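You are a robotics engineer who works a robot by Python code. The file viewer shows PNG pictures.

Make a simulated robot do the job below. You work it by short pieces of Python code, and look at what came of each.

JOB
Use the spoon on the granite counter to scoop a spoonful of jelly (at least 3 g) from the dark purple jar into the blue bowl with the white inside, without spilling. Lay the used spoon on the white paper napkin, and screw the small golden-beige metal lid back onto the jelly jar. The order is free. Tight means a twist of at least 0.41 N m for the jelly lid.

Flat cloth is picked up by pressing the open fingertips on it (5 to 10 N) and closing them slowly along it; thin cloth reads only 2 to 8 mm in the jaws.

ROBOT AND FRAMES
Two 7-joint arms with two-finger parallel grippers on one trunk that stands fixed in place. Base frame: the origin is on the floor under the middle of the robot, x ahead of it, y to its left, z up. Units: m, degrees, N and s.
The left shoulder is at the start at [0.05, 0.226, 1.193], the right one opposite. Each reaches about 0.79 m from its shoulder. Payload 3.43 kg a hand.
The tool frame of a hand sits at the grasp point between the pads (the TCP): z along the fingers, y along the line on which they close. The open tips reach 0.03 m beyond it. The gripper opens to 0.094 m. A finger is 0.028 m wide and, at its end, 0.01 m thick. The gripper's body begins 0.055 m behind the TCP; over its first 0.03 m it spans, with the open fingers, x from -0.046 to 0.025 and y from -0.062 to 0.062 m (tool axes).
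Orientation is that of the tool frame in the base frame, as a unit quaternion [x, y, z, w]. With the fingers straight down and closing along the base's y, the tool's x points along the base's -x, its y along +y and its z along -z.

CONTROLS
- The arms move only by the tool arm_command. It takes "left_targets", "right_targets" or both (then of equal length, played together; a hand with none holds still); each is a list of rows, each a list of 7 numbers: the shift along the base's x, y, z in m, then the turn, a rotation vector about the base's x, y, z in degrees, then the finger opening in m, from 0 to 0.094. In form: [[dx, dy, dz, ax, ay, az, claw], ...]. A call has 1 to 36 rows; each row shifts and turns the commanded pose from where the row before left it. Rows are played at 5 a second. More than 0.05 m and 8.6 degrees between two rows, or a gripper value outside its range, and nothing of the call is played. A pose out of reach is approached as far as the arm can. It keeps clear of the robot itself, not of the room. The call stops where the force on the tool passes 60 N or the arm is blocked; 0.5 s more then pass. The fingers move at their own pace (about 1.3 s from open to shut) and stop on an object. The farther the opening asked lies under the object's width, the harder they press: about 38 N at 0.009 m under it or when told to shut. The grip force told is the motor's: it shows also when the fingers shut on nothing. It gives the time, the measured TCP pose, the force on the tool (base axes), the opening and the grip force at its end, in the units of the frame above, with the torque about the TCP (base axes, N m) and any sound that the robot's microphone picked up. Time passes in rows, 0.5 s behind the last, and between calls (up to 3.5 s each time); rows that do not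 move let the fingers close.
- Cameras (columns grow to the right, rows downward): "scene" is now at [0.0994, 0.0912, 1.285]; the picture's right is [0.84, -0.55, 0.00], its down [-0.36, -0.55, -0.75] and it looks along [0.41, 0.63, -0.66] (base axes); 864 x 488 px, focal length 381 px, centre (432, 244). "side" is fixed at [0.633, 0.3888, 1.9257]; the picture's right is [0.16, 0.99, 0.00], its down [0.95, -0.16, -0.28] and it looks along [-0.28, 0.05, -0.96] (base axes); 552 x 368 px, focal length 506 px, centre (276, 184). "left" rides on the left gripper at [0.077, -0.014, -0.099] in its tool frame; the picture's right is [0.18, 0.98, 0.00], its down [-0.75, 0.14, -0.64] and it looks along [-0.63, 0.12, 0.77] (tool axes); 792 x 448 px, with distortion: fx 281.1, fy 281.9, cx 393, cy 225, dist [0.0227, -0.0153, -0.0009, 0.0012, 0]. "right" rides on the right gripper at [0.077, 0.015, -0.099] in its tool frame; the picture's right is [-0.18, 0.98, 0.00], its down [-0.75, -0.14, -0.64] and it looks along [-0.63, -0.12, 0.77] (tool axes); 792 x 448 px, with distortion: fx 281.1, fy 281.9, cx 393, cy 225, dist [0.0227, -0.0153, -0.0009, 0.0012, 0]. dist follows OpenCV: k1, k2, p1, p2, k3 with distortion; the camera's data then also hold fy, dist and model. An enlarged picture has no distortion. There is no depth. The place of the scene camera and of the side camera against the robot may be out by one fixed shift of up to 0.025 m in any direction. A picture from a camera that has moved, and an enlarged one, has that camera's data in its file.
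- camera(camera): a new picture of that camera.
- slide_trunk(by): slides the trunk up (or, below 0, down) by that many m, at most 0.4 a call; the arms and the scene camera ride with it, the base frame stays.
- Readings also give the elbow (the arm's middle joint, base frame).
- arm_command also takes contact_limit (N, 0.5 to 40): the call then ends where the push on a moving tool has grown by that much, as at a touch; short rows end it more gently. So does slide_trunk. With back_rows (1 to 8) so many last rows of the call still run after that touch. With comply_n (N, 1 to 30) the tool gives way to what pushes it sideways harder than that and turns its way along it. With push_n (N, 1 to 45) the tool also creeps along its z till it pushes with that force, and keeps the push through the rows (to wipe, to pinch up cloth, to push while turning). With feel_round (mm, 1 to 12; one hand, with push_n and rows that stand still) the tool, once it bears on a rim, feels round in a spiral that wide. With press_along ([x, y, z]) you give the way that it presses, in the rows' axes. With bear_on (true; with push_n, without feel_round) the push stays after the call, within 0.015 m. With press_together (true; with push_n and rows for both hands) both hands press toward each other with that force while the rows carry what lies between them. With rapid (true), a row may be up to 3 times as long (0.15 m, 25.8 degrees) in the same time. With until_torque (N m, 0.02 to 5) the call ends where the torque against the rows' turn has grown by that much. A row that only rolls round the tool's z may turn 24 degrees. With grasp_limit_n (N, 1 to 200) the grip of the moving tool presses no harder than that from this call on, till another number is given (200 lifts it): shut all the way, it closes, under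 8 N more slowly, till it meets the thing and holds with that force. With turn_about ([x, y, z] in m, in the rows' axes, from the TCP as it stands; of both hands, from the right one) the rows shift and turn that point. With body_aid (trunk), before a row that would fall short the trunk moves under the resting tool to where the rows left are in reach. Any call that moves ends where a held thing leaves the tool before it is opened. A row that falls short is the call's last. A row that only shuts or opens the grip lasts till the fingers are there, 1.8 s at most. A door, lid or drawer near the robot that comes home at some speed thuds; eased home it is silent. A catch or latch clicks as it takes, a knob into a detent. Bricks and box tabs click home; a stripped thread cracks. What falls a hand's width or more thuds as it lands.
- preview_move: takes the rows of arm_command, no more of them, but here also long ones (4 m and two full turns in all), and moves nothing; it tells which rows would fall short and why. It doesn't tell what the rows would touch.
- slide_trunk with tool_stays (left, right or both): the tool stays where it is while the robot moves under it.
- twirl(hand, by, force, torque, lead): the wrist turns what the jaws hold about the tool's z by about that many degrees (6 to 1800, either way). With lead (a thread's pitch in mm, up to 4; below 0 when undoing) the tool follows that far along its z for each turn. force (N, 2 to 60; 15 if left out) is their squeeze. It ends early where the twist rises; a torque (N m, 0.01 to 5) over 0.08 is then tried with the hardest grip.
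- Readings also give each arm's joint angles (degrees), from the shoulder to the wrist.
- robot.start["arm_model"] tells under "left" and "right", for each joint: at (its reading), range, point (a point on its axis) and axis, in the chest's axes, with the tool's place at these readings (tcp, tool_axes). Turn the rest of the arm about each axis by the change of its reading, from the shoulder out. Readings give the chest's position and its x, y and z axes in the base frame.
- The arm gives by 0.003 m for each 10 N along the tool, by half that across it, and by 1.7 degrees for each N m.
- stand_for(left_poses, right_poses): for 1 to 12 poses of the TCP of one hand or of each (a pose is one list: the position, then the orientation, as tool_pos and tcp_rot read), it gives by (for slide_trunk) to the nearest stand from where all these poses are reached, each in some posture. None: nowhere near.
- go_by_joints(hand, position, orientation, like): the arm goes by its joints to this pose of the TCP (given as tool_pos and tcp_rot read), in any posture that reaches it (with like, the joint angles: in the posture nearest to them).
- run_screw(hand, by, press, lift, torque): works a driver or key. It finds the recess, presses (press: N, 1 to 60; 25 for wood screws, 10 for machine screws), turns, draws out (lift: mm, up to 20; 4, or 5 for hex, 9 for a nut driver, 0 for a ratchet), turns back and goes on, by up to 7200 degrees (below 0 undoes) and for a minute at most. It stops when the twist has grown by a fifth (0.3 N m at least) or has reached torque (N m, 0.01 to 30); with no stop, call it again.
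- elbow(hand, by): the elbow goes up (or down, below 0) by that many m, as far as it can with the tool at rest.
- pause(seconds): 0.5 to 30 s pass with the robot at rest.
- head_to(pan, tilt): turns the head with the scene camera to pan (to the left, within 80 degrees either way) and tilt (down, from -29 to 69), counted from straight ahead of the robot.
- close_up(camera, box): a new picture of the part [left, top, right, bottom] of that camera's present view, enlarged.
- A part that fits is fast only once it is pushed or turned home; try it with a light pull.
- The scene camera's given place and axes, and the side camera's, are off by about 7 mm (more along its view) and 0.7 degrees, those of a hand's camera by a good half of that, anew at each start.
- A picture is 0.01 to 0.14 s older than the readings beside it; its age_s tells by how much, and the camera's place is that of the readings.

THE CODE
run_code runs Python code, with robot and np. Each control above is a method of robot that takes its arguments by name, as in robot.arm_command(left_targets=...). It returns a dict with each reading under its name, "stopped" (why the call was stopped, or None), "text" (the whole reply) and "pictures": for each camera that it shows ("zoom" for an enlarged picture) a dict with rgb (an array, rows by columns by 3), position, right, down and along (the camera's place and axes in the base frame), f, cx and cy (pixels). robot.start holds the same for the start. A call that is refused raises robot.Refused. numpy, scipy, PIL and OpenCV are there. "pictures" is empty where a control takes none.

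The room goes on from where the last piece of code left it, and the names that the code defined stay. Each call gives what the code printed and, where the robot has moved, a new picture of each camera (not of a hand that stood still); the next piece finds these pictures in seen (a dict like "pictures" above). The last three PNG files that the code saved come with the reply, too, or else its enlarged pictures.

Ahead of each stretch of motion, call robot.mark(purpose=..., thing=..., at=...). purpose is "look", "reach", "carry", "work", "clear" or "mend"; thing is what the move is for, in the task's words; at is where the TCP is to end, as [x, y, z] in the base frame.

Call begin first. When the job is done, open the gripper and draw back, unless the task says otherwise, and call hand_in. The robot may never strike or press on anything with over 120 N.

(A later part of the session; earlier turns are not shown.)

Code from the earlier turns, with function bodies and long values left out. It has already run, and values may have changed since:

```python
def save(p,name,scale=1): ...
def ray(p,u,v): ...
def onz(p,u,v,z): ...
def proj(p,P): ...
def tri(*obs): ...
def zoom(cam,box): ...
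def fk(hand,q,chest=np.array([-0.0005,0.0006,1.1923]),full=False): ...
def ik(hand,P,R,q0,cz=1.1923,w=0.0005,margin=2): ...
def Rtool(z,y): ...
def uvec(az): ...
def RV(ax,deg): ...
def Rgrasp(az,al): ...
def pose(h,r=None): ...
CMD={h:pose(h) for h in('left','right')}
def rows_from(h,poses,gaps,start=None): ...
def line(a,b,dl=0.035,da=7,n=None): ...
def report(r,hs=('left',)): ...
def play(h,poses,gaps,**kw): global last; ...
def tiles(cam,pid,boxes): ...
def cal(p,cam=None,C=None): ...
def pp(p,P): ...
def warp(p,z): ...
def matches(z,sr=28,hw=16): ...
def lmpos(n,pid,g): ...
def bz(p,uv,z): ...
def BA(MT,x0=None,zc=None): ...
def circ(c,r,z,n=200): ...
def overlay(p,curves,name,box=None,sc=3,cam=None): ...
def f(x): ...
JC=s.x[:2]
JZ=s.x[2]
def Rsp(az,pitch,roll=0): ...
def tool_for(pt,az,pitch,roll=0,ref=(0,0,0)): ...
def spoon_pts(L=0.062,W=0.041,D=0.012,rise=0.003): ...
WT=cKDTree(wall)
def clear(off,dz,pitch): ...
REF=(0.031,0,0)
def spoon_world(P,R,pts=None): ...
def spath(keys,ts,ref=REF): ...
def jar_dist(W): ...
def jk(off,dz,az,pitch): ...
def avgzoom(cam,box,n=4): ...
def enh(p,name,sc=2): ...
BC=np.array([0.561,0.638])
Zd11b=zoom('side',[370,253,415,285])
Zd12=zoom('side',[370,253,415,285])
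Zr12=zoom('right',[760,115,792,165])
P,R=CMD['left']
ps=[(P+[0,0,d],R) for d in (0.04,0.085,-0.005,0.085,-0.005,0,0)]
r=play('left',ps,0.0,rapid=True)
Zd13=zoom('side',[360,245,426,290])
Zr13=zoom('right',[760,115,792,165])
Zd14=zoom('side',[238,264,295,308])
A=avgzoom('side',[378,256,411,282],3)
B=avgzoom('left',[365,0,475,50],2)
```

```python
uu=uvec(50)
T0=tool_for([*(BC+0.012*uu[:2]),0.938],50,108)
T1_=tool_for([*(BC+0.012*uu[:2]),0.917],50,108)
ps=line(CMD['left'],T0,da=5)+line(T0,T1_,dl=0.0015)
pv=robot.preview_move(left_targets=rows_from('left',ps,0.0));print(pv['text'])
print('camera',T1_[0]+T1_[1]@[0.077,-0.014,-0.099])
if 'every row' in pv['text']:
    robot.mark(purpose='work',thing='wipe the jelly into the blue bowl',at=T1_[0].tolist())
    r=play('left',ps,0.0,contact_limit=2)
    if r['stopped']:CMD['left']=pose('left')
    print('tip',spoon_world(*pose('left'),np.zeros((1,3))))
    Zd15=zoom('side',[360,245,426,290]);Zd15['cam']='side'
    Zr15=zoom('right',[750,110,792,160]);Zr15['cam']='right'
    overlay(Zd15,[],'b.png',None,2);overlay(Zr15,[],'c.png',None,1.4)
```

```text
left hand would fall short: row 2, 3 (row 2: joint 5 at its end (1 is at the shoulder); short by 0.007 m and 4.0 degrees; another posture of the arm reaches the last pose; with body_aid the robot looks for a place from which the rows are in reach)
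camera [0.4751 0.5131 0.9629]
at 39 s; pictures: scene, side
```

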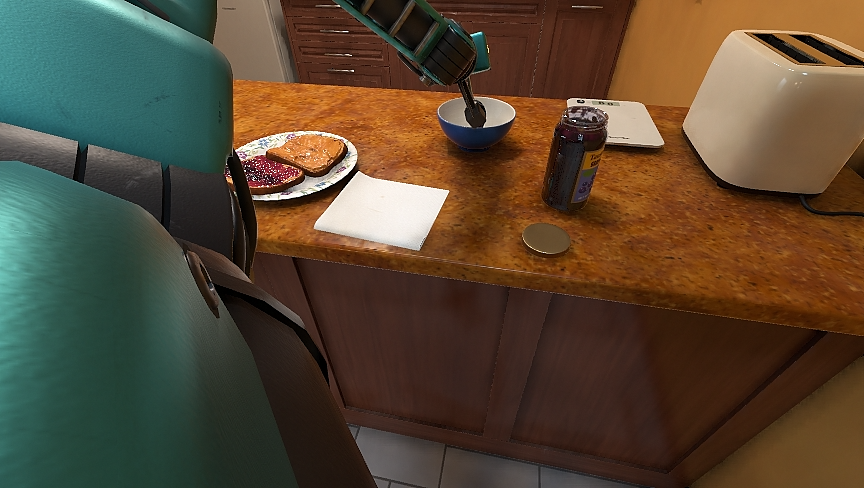

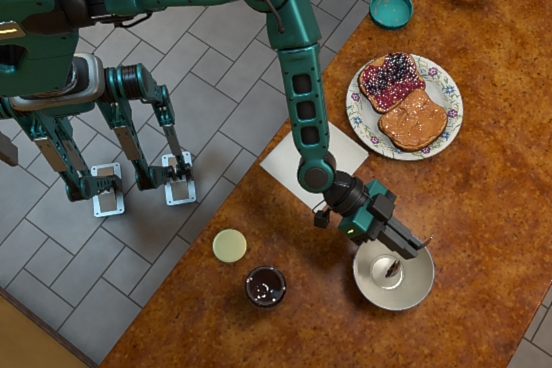

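```python
ok=None
for az,da in((50,3),(54,3.5),(57,3.5)):
    uu=uvec(az)
    T0=tool_for([*(BC+0.012*uu[:2]),0.938],az,108);T1_=tool_for([*(BC+0.012*uu[:2]),0.917],az,108)
    ps=line(CMD['left'],T0,da=da)+line(T0,T1_,dl=0.0015)
    pv=robot.preview_move(left_targets=rows_from('left',ps,0.0));print(az,pv['text'],'wrist',T1_[0]+T1_[1]@[0,0,-0.19])
    if 'every row' in pv['text']: ok=az;break
if ok:
    robot.mark(purpose='work',thing='wipe the jelly into the blue bowl',at=T1_[0].tolist())
    r=play('left',ps,0.0,contact_limit=2)
    if r['stopped']:CMD['left']=pose('left')
    print('tip',spoon_world(*pose('left'),np.zeros((1,3))))
    Zd15=zoom('side',[360,245,426,290]);Zd15['cam']='side'
    Zr15=zoom('right',[750,110,792,160]);Zr15['cam']='right'
    overlay(Zd15,[],'b.png',None,2);overlay(Zr15,[],'c.png',None,1.4)
```

```text
50 left hand would fall short: row 2, 3, 4 (row 2: joint 5 at its end (1 is at the shoulder); short by 0.004 m and 2.0 degrees; another posture of the arm reaches the last pose; with body_aid the robot looks for a place from which the rows are in reach) wrist [0.4076 0.4546 1.043 ]
54 every row is in reach wrist [0.4208 0.4443 1.043 ]
t 43.6 stopped stopped in row 19 (left hand): the force on the tool changed by as much as was asked; the commanded pose now lies on the row's line, as far along as the tool got chest [-0.0002, 0.0003, 1.1914]
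left [0.5319 0.5979 1.0429] err mm [-0.2589 -0.2033  6.6176] deg [-0.1386 -0.1894 -0.0755] 
 F [0.5, 0.1, 0.3] T [-0.01, -0.04, -0.01] gap 0.009 38.2 q [-58.9, 138.4, -0.4, 89.4, -162.6, 69.7, -25.7] elb [0.2566, 0.4272, 1.2912]
left joints allow a turn about the tool's z of : [150.0, -200.0]
stopped in row 19 (left hand) : the force on the tool changed by as much as was asked; the commanded pose now lies on the row's line, as far along as the tool got
tip [[0.5683 0.6472 0.9236]]
at 44 s; pictures: scene, left, side, b.png, c.png
```

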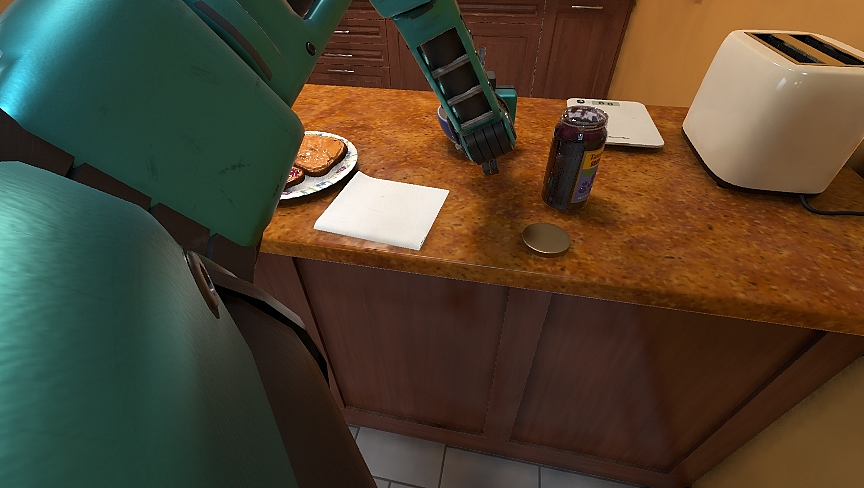

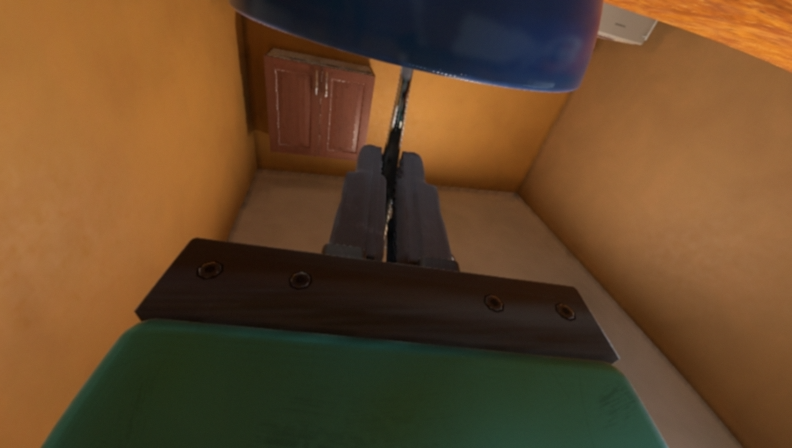

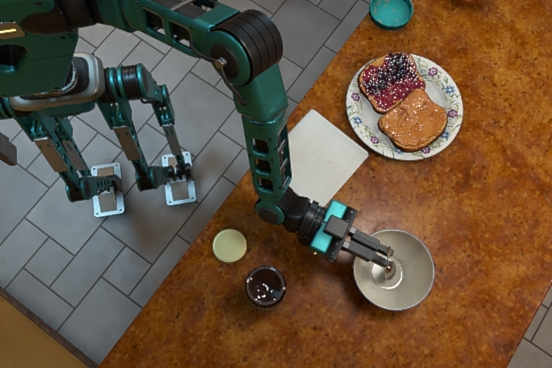

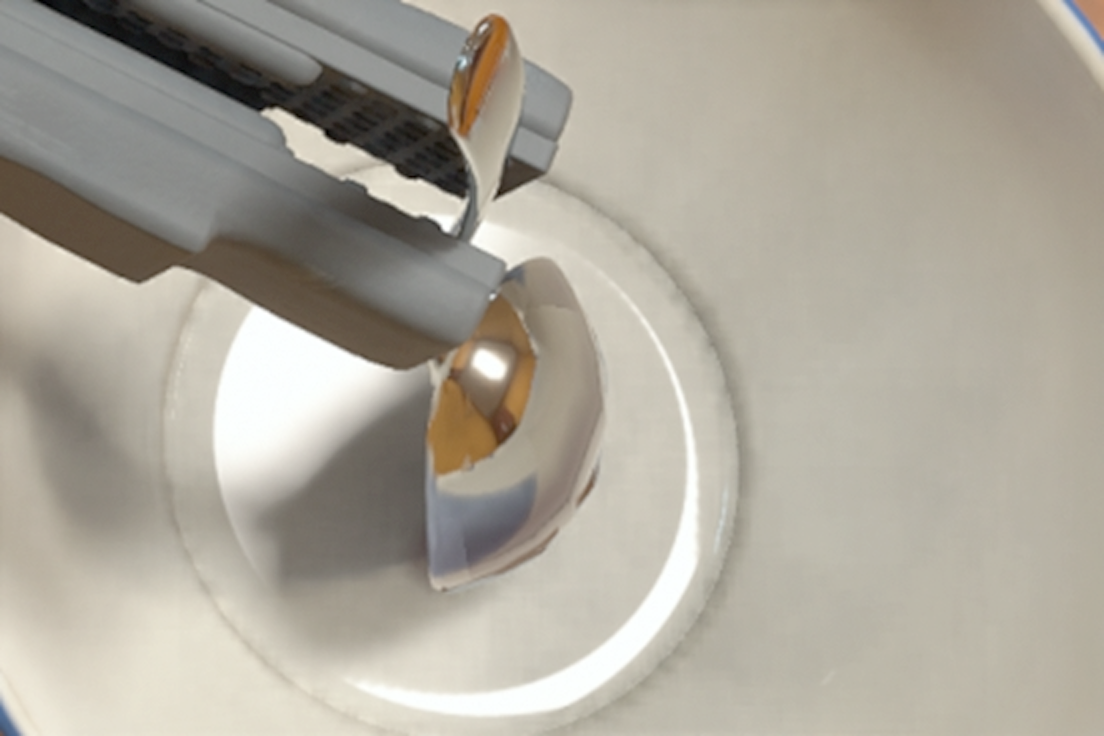

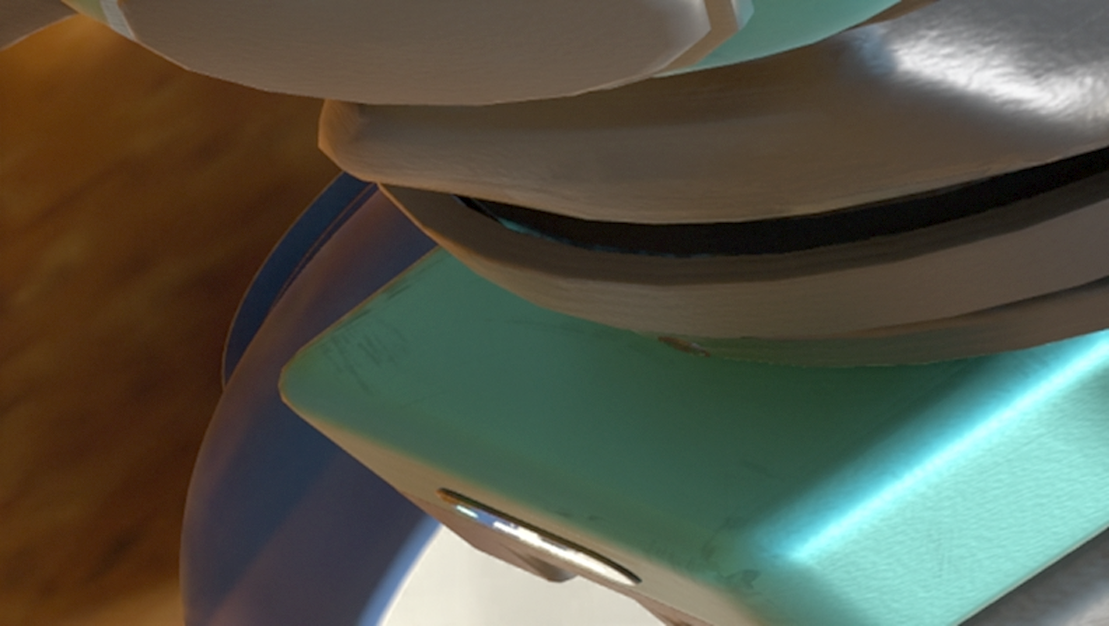

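```python
P,R=CMD['left']
ps=line((P,R),(P-0.027*uu+[0,0,0.0002],R),dl=0.003)
robot.mark(purpose='work',thing='wipe the jelly into the blue bowl',at=ps[-1][0].tolist())
r=play('left',ps,0.0,contact_limit=5)
if r['stopped']:CMD['left']=pose('left')
print('tip',spoon_world(*pose('left'),np.zeros((1,3))))
Zd16=zoom('side',[360,245,426,290]);Zd16['cam']='side'
overlay(Zd16,[],'b.png',None,2)
```

```text
t 45.9 stopped None chest [-0.0001, 0.0004, 1.1914]
left [0.517  0.5768 1.0423] err mm [ 0.9702  0.7435 -0.8   ] deg [-0.2179  0.0708  0.0005] 
 F [-0.3, -0.5, -0.9] T [-0.07, 0.01, 0.01] gap 0.009 38.1 q [-56.5, 138.9, -0.9, 95.9, -162.2, 74.5, -25.3] elb [0.253, 0.4274, 1.3055]
left joints allow a turn about the tool's z of : [150.0, -200.0]
tip [[0.5532 0.6256 0.9228]]
at 46 s; pictures: scene, left, side, b.png
```

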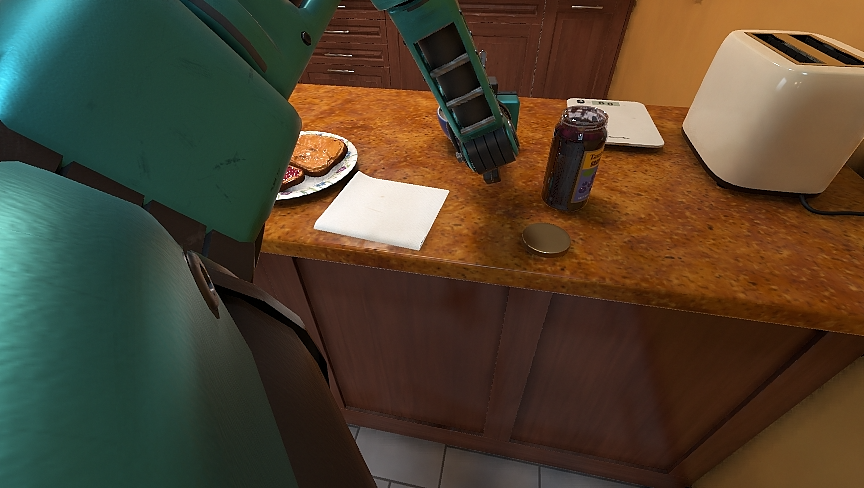

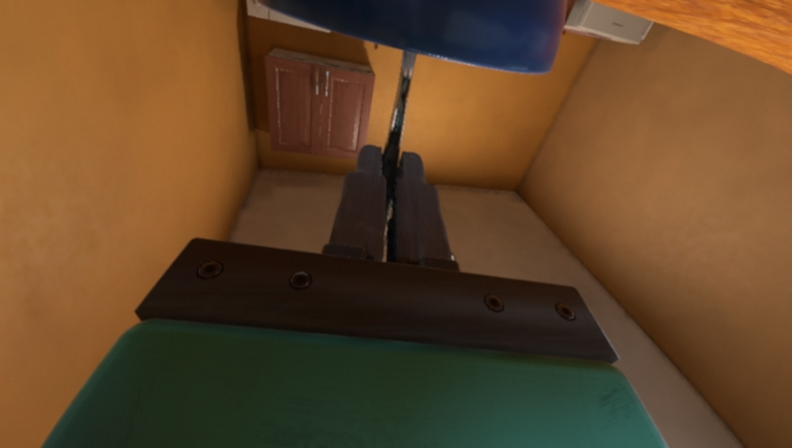

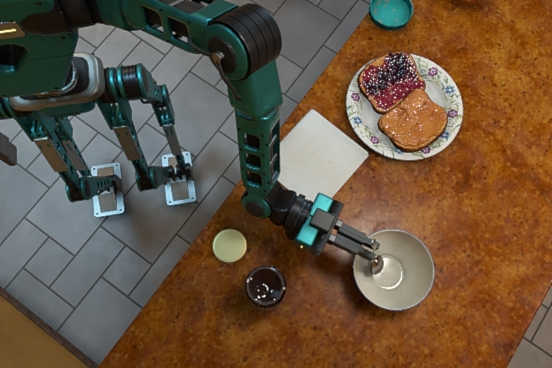

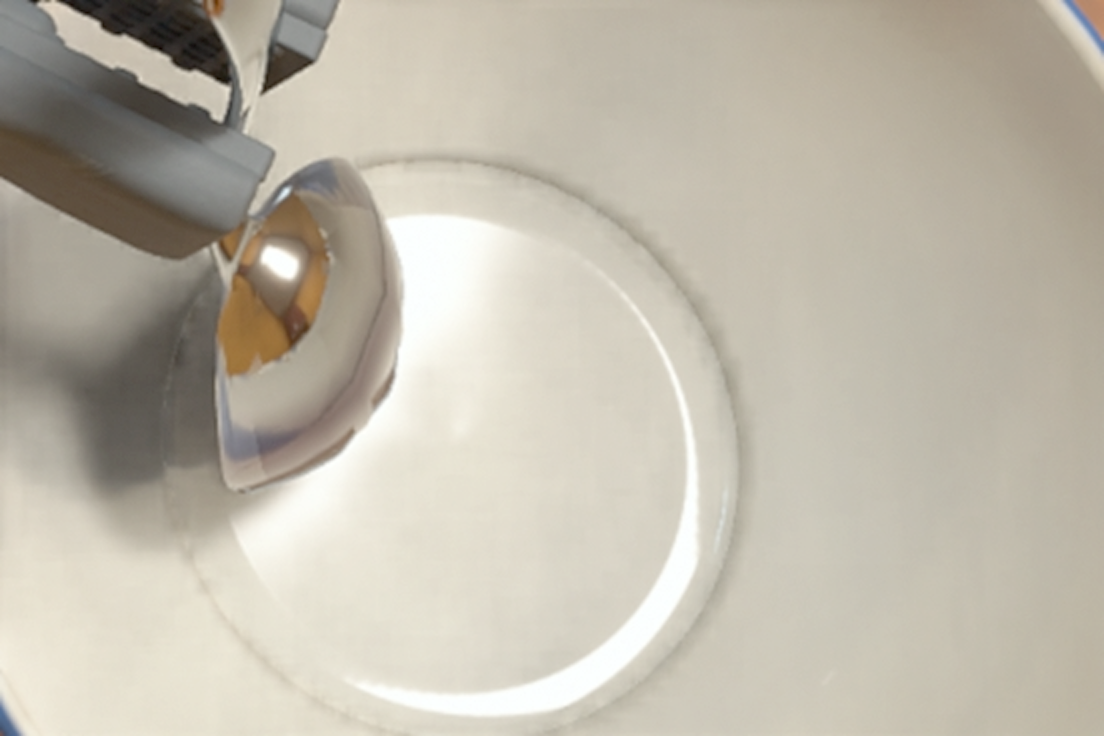

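```python
def cur_key(ref=REF): return spoon_world(*CMD['left'],np.array([ref]))[0]
HANDP=np.array([[x,y,z] for x in(0.05,0.105) for y in(-0.04,0.012) for z in(-0.135,-0.075)]+[[x,y,z] for x in(-0.046,0.027) for y in(-0.062,0,0.062) for z in(-0.055,-0.11)]+[[x,y,0.03] for x in(-.014,.014) for y in(-.016,.016)]+[[x,y,-0.19] for x in(-.045,.045) for y in(-.045,.045)])
def hand_world(P,R): return P+HANDP@R.T
c=cur_key()
keys=[[*c,54,108,0],[0.553,0.622,1.03,57,96,0],[0.558,0.53,1.112,61,87,0],jk(9,55,64,82),jk(9,44,64,82)]
ps=spath(keys,[0,5,10,15,16])
print([(round(jar_dist(spoon_world(*p)),3),round(jar_dist(hand_world(*p)),3)) for p in ps])
keys2=[keys[-1],jk(11,0,64,82),jk(13,-58,64,84),jk(-2,-60,66,74),jk(-15,-56,70,64),jk(-12,-45,75,58),jk(-9,-34,80,53),jk(-7,-24,84,46),jk(-3,-14,88,37),jk(3,-4,92,30),jk(7,6,97,20),jk(7,15,102,8),jk(5,26,107,0)]
ps2=spath(keys2,[0,2,5,7,9,10,11,12,14,15,17,19,20])
pv=robot.preview_move(left_targets=rows_from('left',ps+ps2,0.0));print(pv['text'])
if 'every row' in pv['text']:
    robot.mark(purpose='carry',thing='spoon back to the jelly jar',at=ps[-1][0].tolist())
    r=play('left',ps,0.0)
    Zs17=zoom('scene',[540,35,650,135]);Zs17['cam']='scene'
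    Zd17=zoom('side',[360,245,426,290]);Zd17['cam']='side'
    Zr17=zoom('right',[670,165,792,260]);Zr17['cam']='right'
    W=spoon_world(*pose('left'));cs=[W[:48],W[288:],circ(JC,0.0271,JZ,60)]
    overlay(Zs17,cs,'a.png',[250,0,650,488],2.2);overlay(Zd17,[],'b.png',None,1.5);overlay(Zr17,cs,'c.png',None,1.5)
```

```text
[(np.float64(0.16), np.float64(0.036)), (np.float64(0.166), np.float64(0.036)), (np.float64(0.168), np.float64(0.046)), (np.float64(0.169), np.float64(0.05)), (np.float64(0.17), np.float64(0.046)), (np.float64(0.164), np.float64(0.049)), (np.float64(0.15), np.float64(0.054)), (np.float64(0.13), np.float64(0.065)), (np.float64(0.11), np.float64(0.081)), (np.float64(0.089), np.float64(0.09)), (np.float64(0.065), np.float64(0.093)), (np.float64(0.038), np.float64(0.099)), (np.float64(0.024), np.float64(0.112)), (np.float64(0.024), np.float64(0.122)), (np.float64(0.024), np.float64(0.127)), (np.float64(0.013), np.float64(0.118))]
every row is in reach
t 49.6 stopped None chest [-0.0001, 0.0005, 1.1921]
left [0.5594 0.4045 1.2037] err mm [ 0.6763  0.625  -0.4441] deg [ 0.1425  0.2346 -0.1007] 
 F [-0.6, 0.2, -0.3] T [0.02, 0.0, 0.0] gap 0.009 37.9 q [-46.2, 141.9, 43.0, 91.0, -116.9, 90.7, -73.6] elb [0.2394, 0.399, 1.3556]
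left joints allow a turn about the tool's z of : [100.0, -250.0]
at 50 s; pictures: scene, left, side, a.png, b.png, c.png
```

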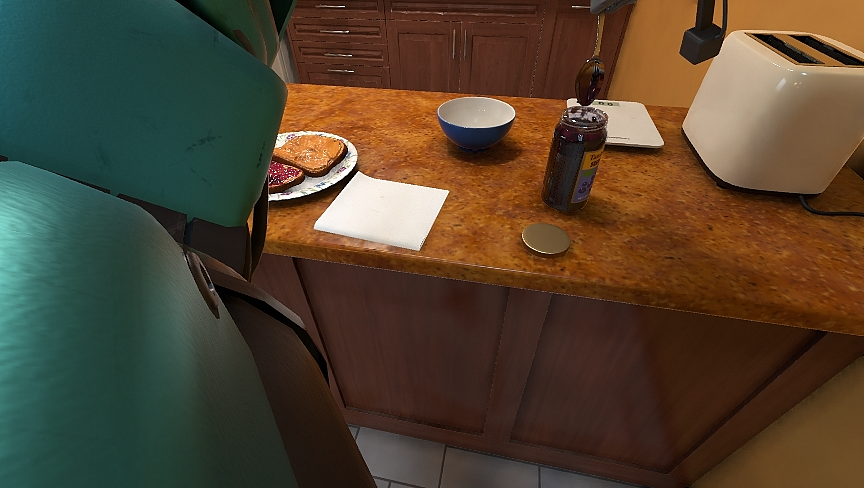

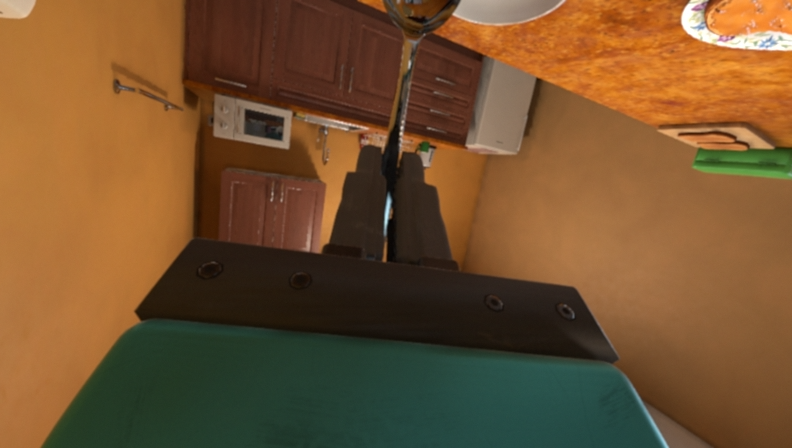

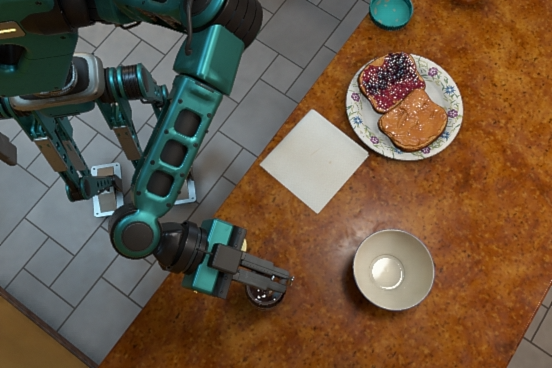

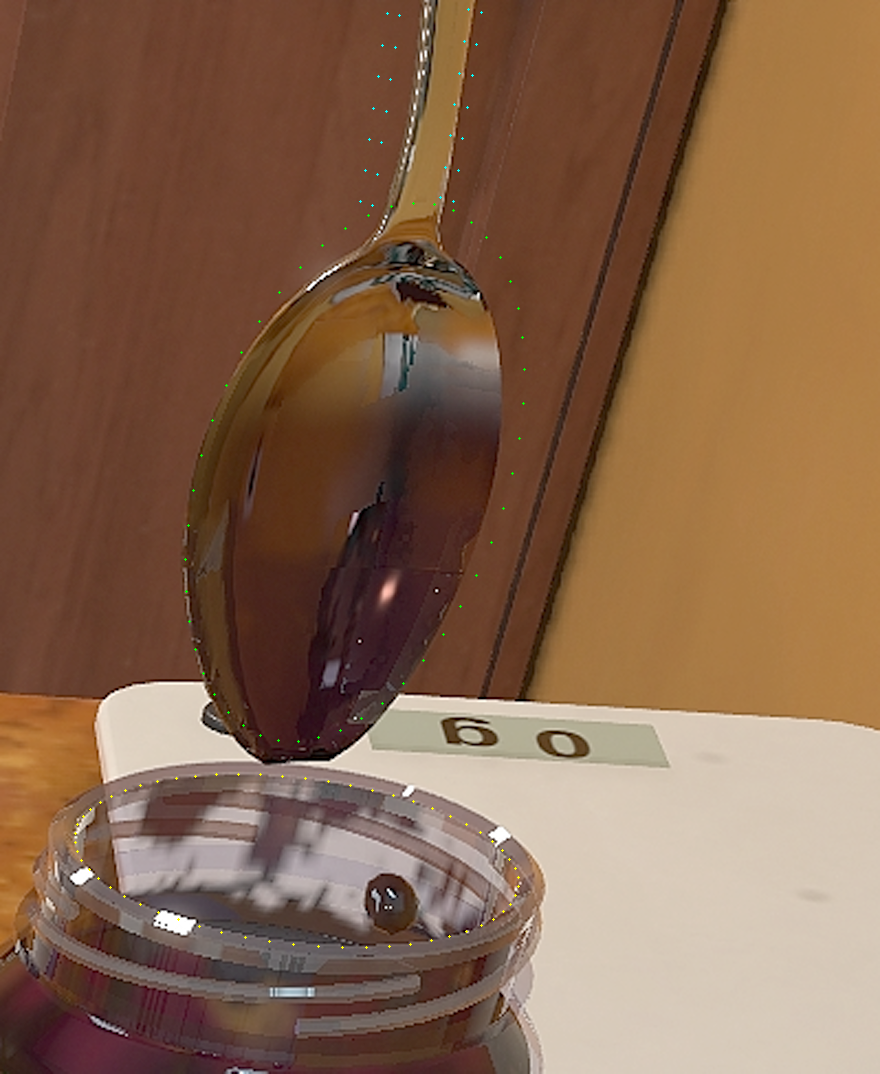

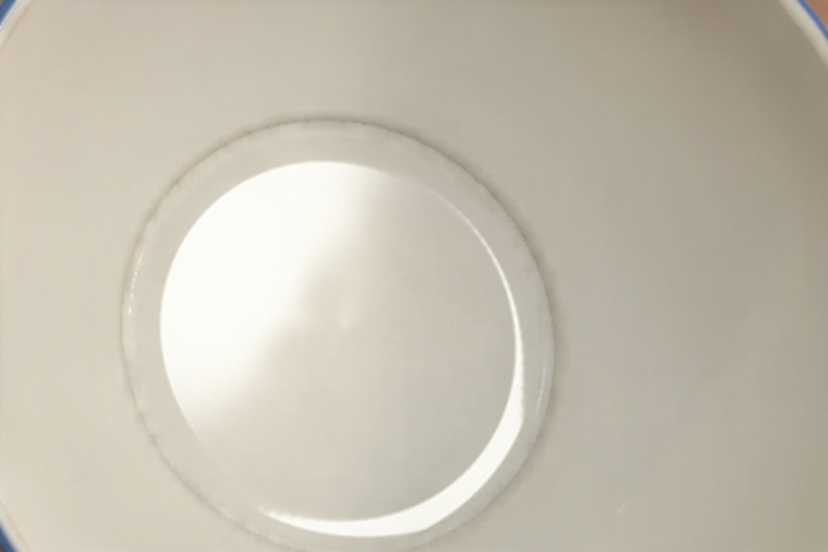

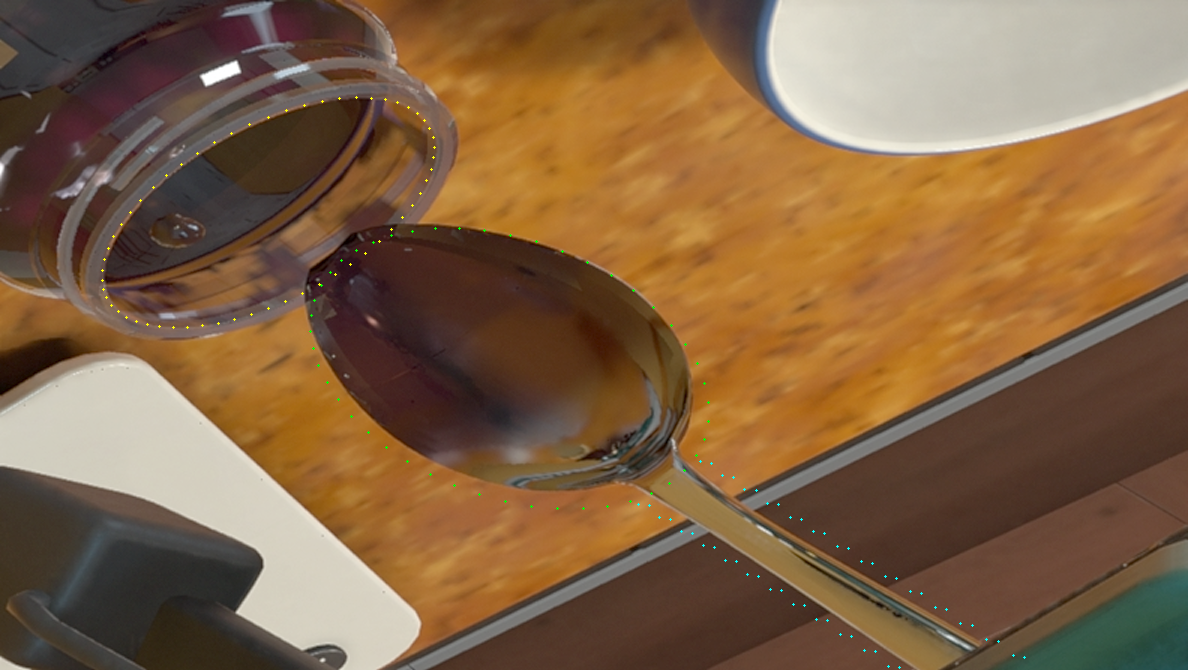

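```python
SPP=spoon_pts(W=0.039,D=0.012,rise=0.004)
FING=np.array([[x,y,z] for x in(-.014,0,.014) for y in(-.0155,.0155) for z in(0.03,0.02,0.01,0)])
def wclear(W):
    P=W-[*JC,JZ];r=np.hypot(P[:,0],P[:,1]);d=WT.query(np.c_[r,P[:,2]])[0]
    rin=np.interp(-P[:,2],[0,.016,.028],[.0271,.0271,.0335])
    return round(float(np.min(np.where((P[:,2]<0)&(r>rin),-d,d)))*1000,1)
keys2=[jk(9,44,64,82),jk(9,0,64,82),jk(12,-56,64,84),jk(-2,-58,66,74),jk(-14,-55,70,64),jk(-12,-45,75,57),jk(-10,-34,80,51),jk(-7,-24,84,44),jk(-3,-14,88,35),jk(3,-4,93,29),jk(7,6,98,19),jk(7,15,103,8),jk(5,26,108,-2)]
ts=[0,5,12,16,20,23,26,29,32,35,38,41,44]
ps=spath(keys2,ts)
print([wclear(spoon_world(*p)) for p in ps]);print(min(wclear(p[0]+FING@p[1].T) for p in ps))
if min(wclear(spoon_world(*p)) for p in ps)>3 and min(wclear(p[0]+FING@p[1].T) for p in ps)>5:
    robot.mark(purpose='work',thing='scoop jelly with the spoon',at=ps[-1][0].tolist())
    r=play('left',ps[:23],0.0,contact_limit=6)
    if not r['stopped']:
        Zl18=zoom('left',[300,0,540,160]);Zl18['cam']='left'
        Zs18=zoom('scene',[520,40,650,170]);Zs18['cam']='scene'
        W=spoon_world(*pose('left'));cs=[W[:48],W[288:],circ(JC,0.0271,JZ,60),circ(JC,0.0302,JZ,60)]
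        overlay(Zs18,cs,'a.png',[250,0,650,488],2);overlay(Zl18,cs,'b.png',None,1.5)
```

```text
[17.7, 13.0, 9.4, 7.2, 6.4, 6.3, 6.2, 7.2, 9.7, 8.8, 7.6, 6.9, 7.3, 7.9, 8.7, 9.1, 9.7, 9.9, 7.3, 5.7, 5.1, 4.8, 4.6, 4.4, 4.1, 4.0, 4.0, 4.1, 4.2, 4.3, 4.5, 5.1, 5.2, 4.9, 4.1, 4.0, 4.8, 4.8, 4.3, 6.8, 11.2, 14.4, 17.3, 20.6]
14.1
t 56.3 stopped None chest [0.0, 0.0004, 1.1915]
left [0.564  0.4266 1.1071] err mm [-0.4236  0.0286 -1.3431] deg [-0.0313  0.0688 -0.1004] 
 F [-0.5, 0.1, -0.6] T [0.02, 0.01, 0.0] gap 0.0091 37.9 q [-58.3, 139.1, 48.7, 75.2, -98.5, 86.0, -76.9] elb [0.2598, 0.4114, 1.3067]
left joints allow a turn about the tool's z of : [90.0, -250.0]
at 56 s; pictures: scene, left, side, a.png, b.png
```

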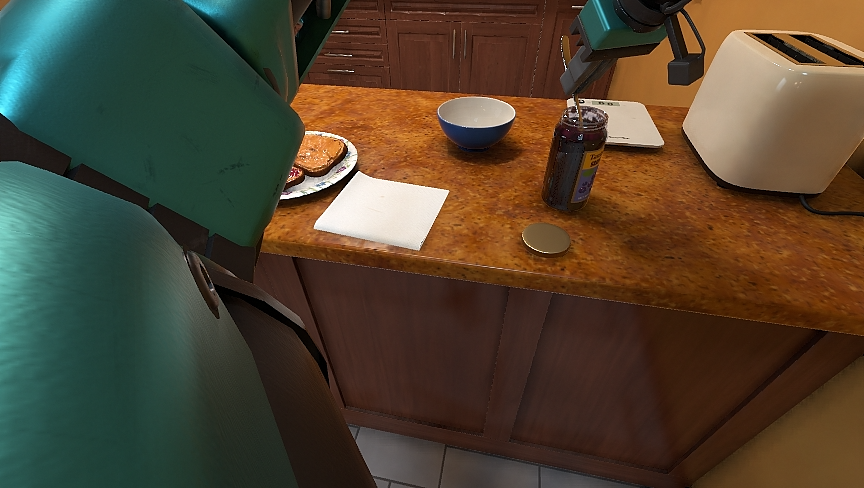

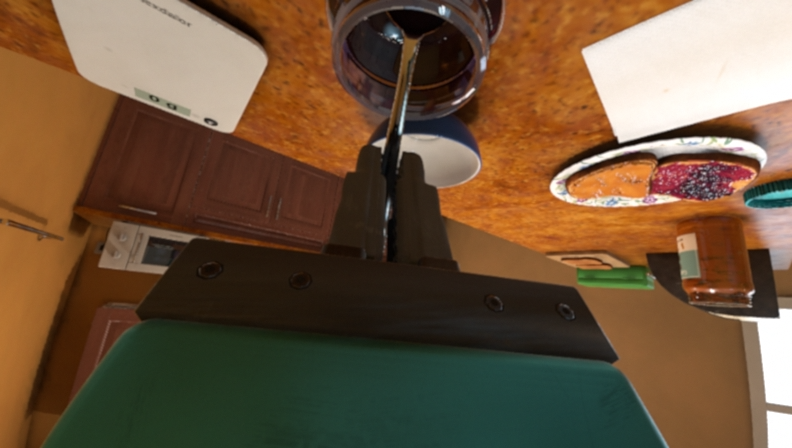

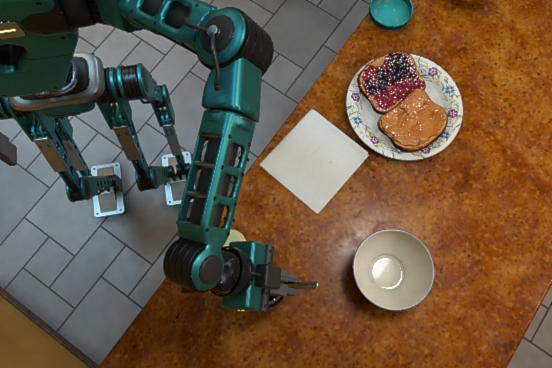

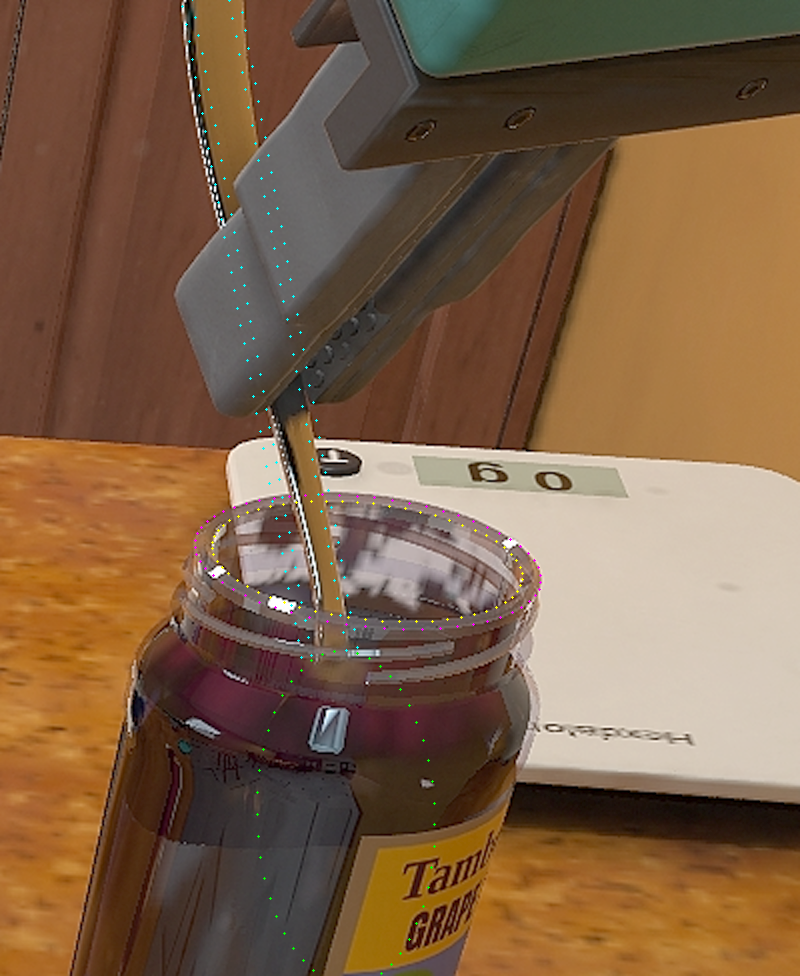

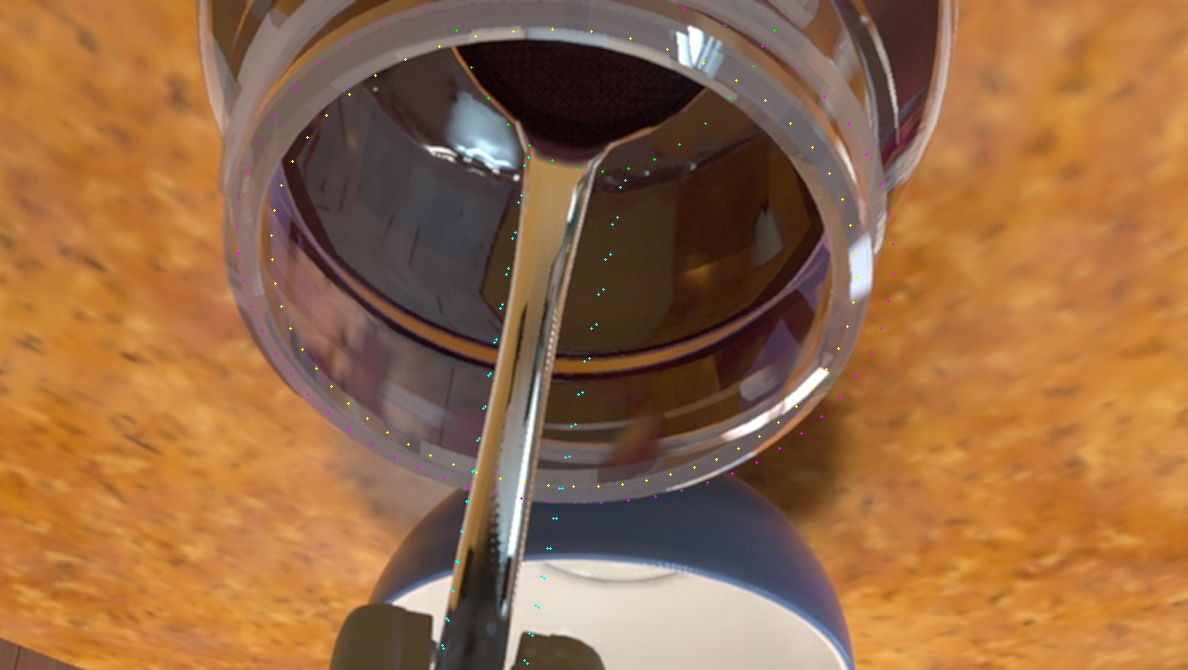

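```python
pv=robot.preview_move(left_targets=rows_from('left',ps[23:],0.0));print(pv['text'])
if 'every row' in pv['text']:
    r=play('left',ps[23:],0.0)
    Zs19=zoom('scene',[545,68,635,124]);Zs19['cam']='scene'
    Zd19=zoom('side',[232,262,301,308]);Zd19['cam']='side'
    Zr19=zoom('right',[665,175,755,226]);Zr19['cam']='right'
    overlay(Zs19,[],'a.png',None,1.4);overlay(Zd19,[],'b.png',None,2);overlay(Zr19,[],'c.png',None,1.4)
```

```text
every row is in reach
t 61.2 stopped None chest [-0.0001, 0.0003, 1.1929]
left [0.5267 0.5039 1.1004] err mm [ 1.9019 -0.1268 -0.2126] deg [-0.2741  0.0901  0.2979] 
 F [-0.5, -0.2, 0.2] T [0.04, 0.03, -0.01] gap 0.009 37.9 q [-64.1, 127.3, 49.4, 38.8, -43.1, 90.9, -90.7] elb [0.2329, 0.4576, 1.2671]
left joints allow a turn about the tool's z of : [80.0, -280.0]
at 61 s; pictures: scene, left, side, a.png, b.png, c.png
```

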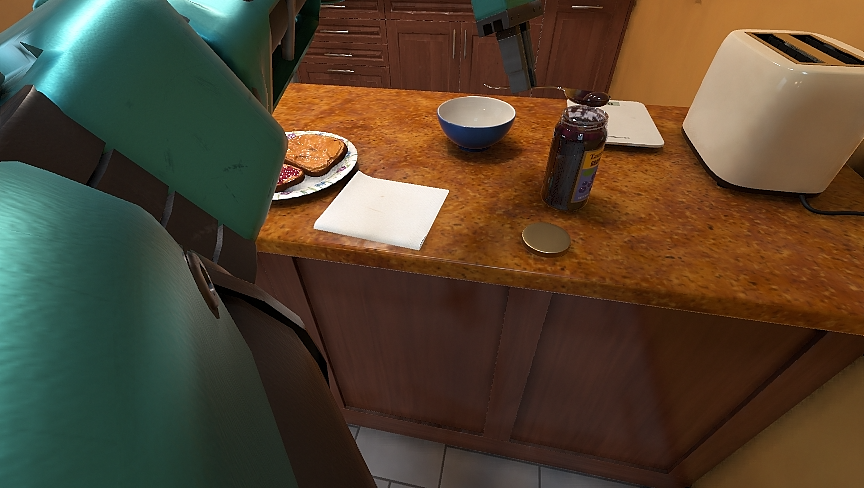

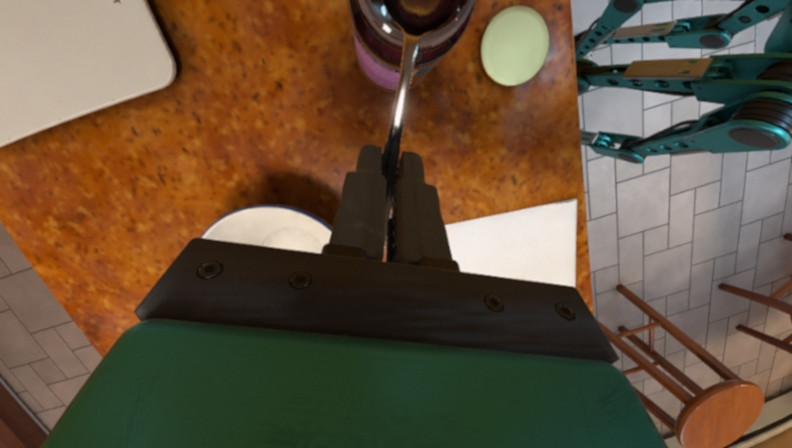

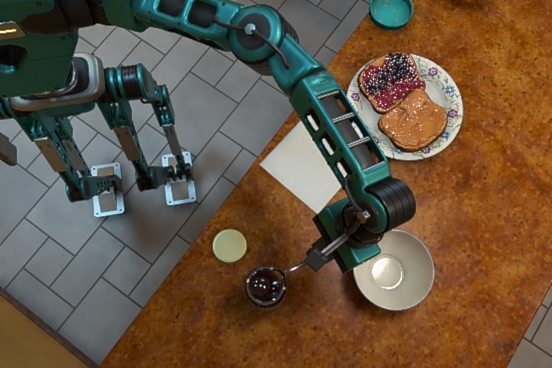

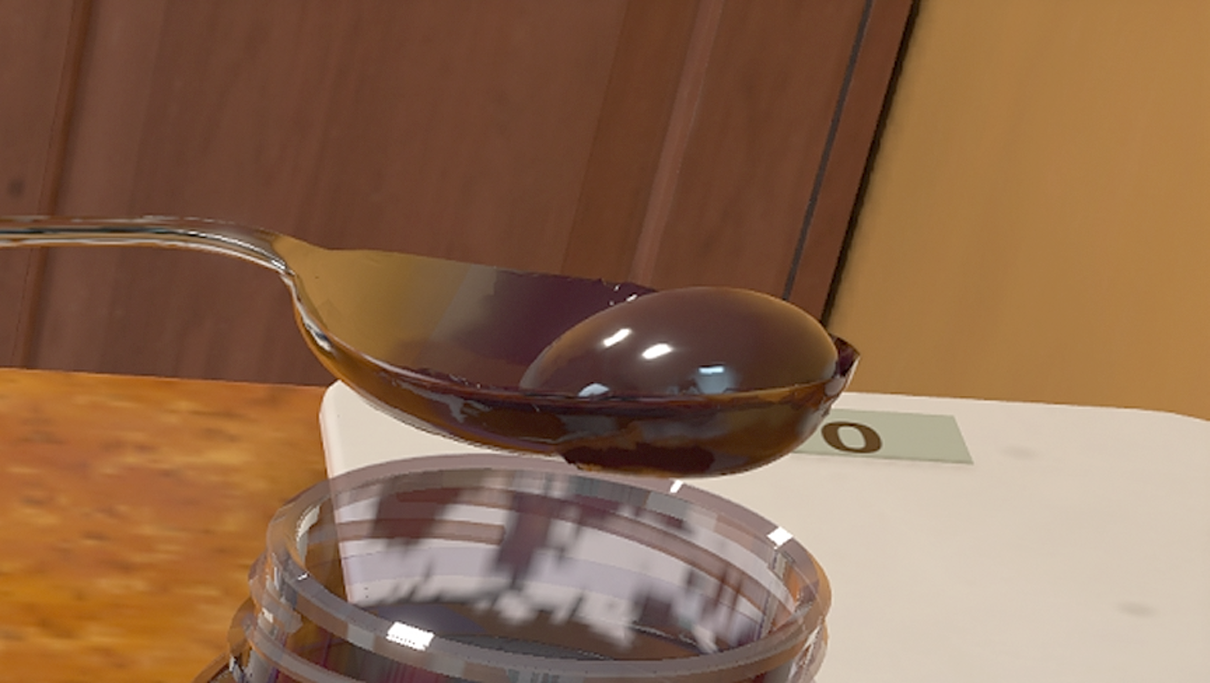

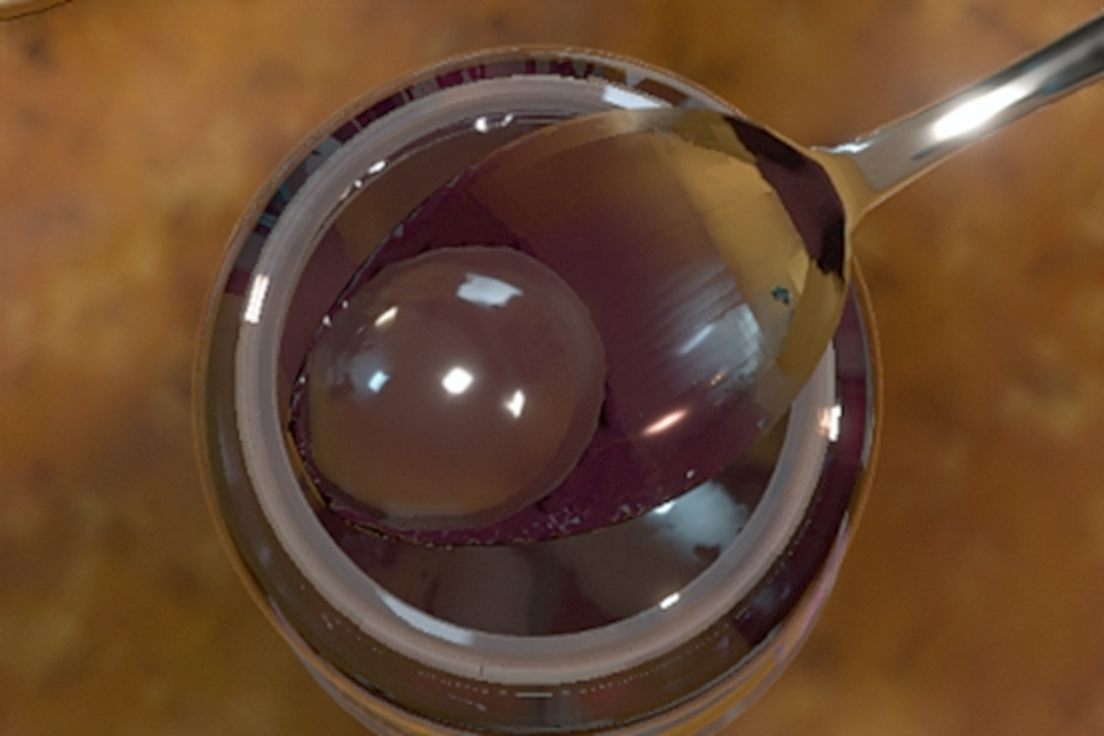

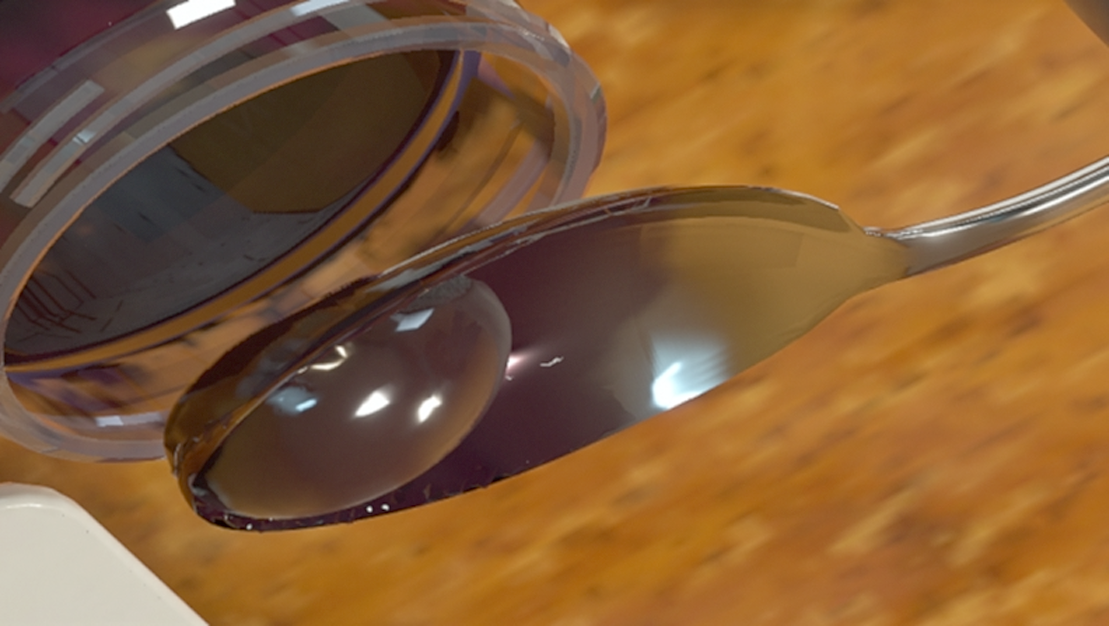

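```python
keys=[jk(5,26,108,-2),[0.556,0.47,1.083,128,-4,0],[0.56,0.57,1.05,152,-4,0],[BC[0]-.012,BC[1]+.003,1.015,166,-2,0]]
psA=spath(keys,[0,6,12,18])
keysB=[keys[-1],[BC[0]-.010,BC[1]+.004,1.0,160,17,-20],[BC[0]-.005,BC[1]+.005,0.985,152,46,-55],[BC[0],BC[1]+.005,0.98,143,75,-88]]
psB=spath(keysB,[0,5,12,18])
pv=robot.preview_move(left_targets=rows_from('left',psA+psB,0.0));print(pv['text'])
if 'every row' in pv['text']:
    robot.mark(purpose='carry',thing='spoonful of jelly',at=psA[-1][0].tolist())
    r=play('left',psA,0.0)
    Zd20=zoom('side',[360,245,426,290]);Zd20['cam']='side'
    robot.mark(purpose='work',thing='jelly into the blue bowl',at=psB[-1][0].tolist())
    r=play('left',psB,0.0);KCUR=keysB[-1]
    Zd21=zoom('side',[360,245,426,290]);Zd21['cam']='side'
    Zr21=zoom('right',[760,115,792,165]);Zr21['cam']='right'
    overlay(Zd20,[],'a.png',None,1.5);overlay(Zd21,[],'b.png',None,2);overlay(Zr21,[],'c.png',None,1.4)
```

```text
every row is in reach
t 65.5 stopped None chest [-0.0002, 0.0005, 1.1933]
left [0.4504 0.6663 1.0292] err mm [ 0.3896  0.4978 -3.6218] deg [ 0.1281 -0.0779  0.0399] 
 F [-0.3, 0.3, -0.2] T [-0.01, 0.04, -0.02] gap 0.0091 37.6 q [-51.2, 109.1, 27.7, 47.0, -46.6, 65.9, -51.6] elb [0.1435, 0.5101, 1.2465]
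left joints allow a turn about the tool's z of : [120.0, -240.0]
Traceback (most recent call last):
  File "code36", line 12, in <module>
    r=play('left',psB,0.0);KCUR=keysB[-1]
  File "code5", line 38, in play
    last=robot.arm_command(**{h+'_targets':rows},**kw)
Refused: row 17 steps farther than a row can; nothing moved
at 66 s; pictures: scene, left, side, 155_zoom.png
```

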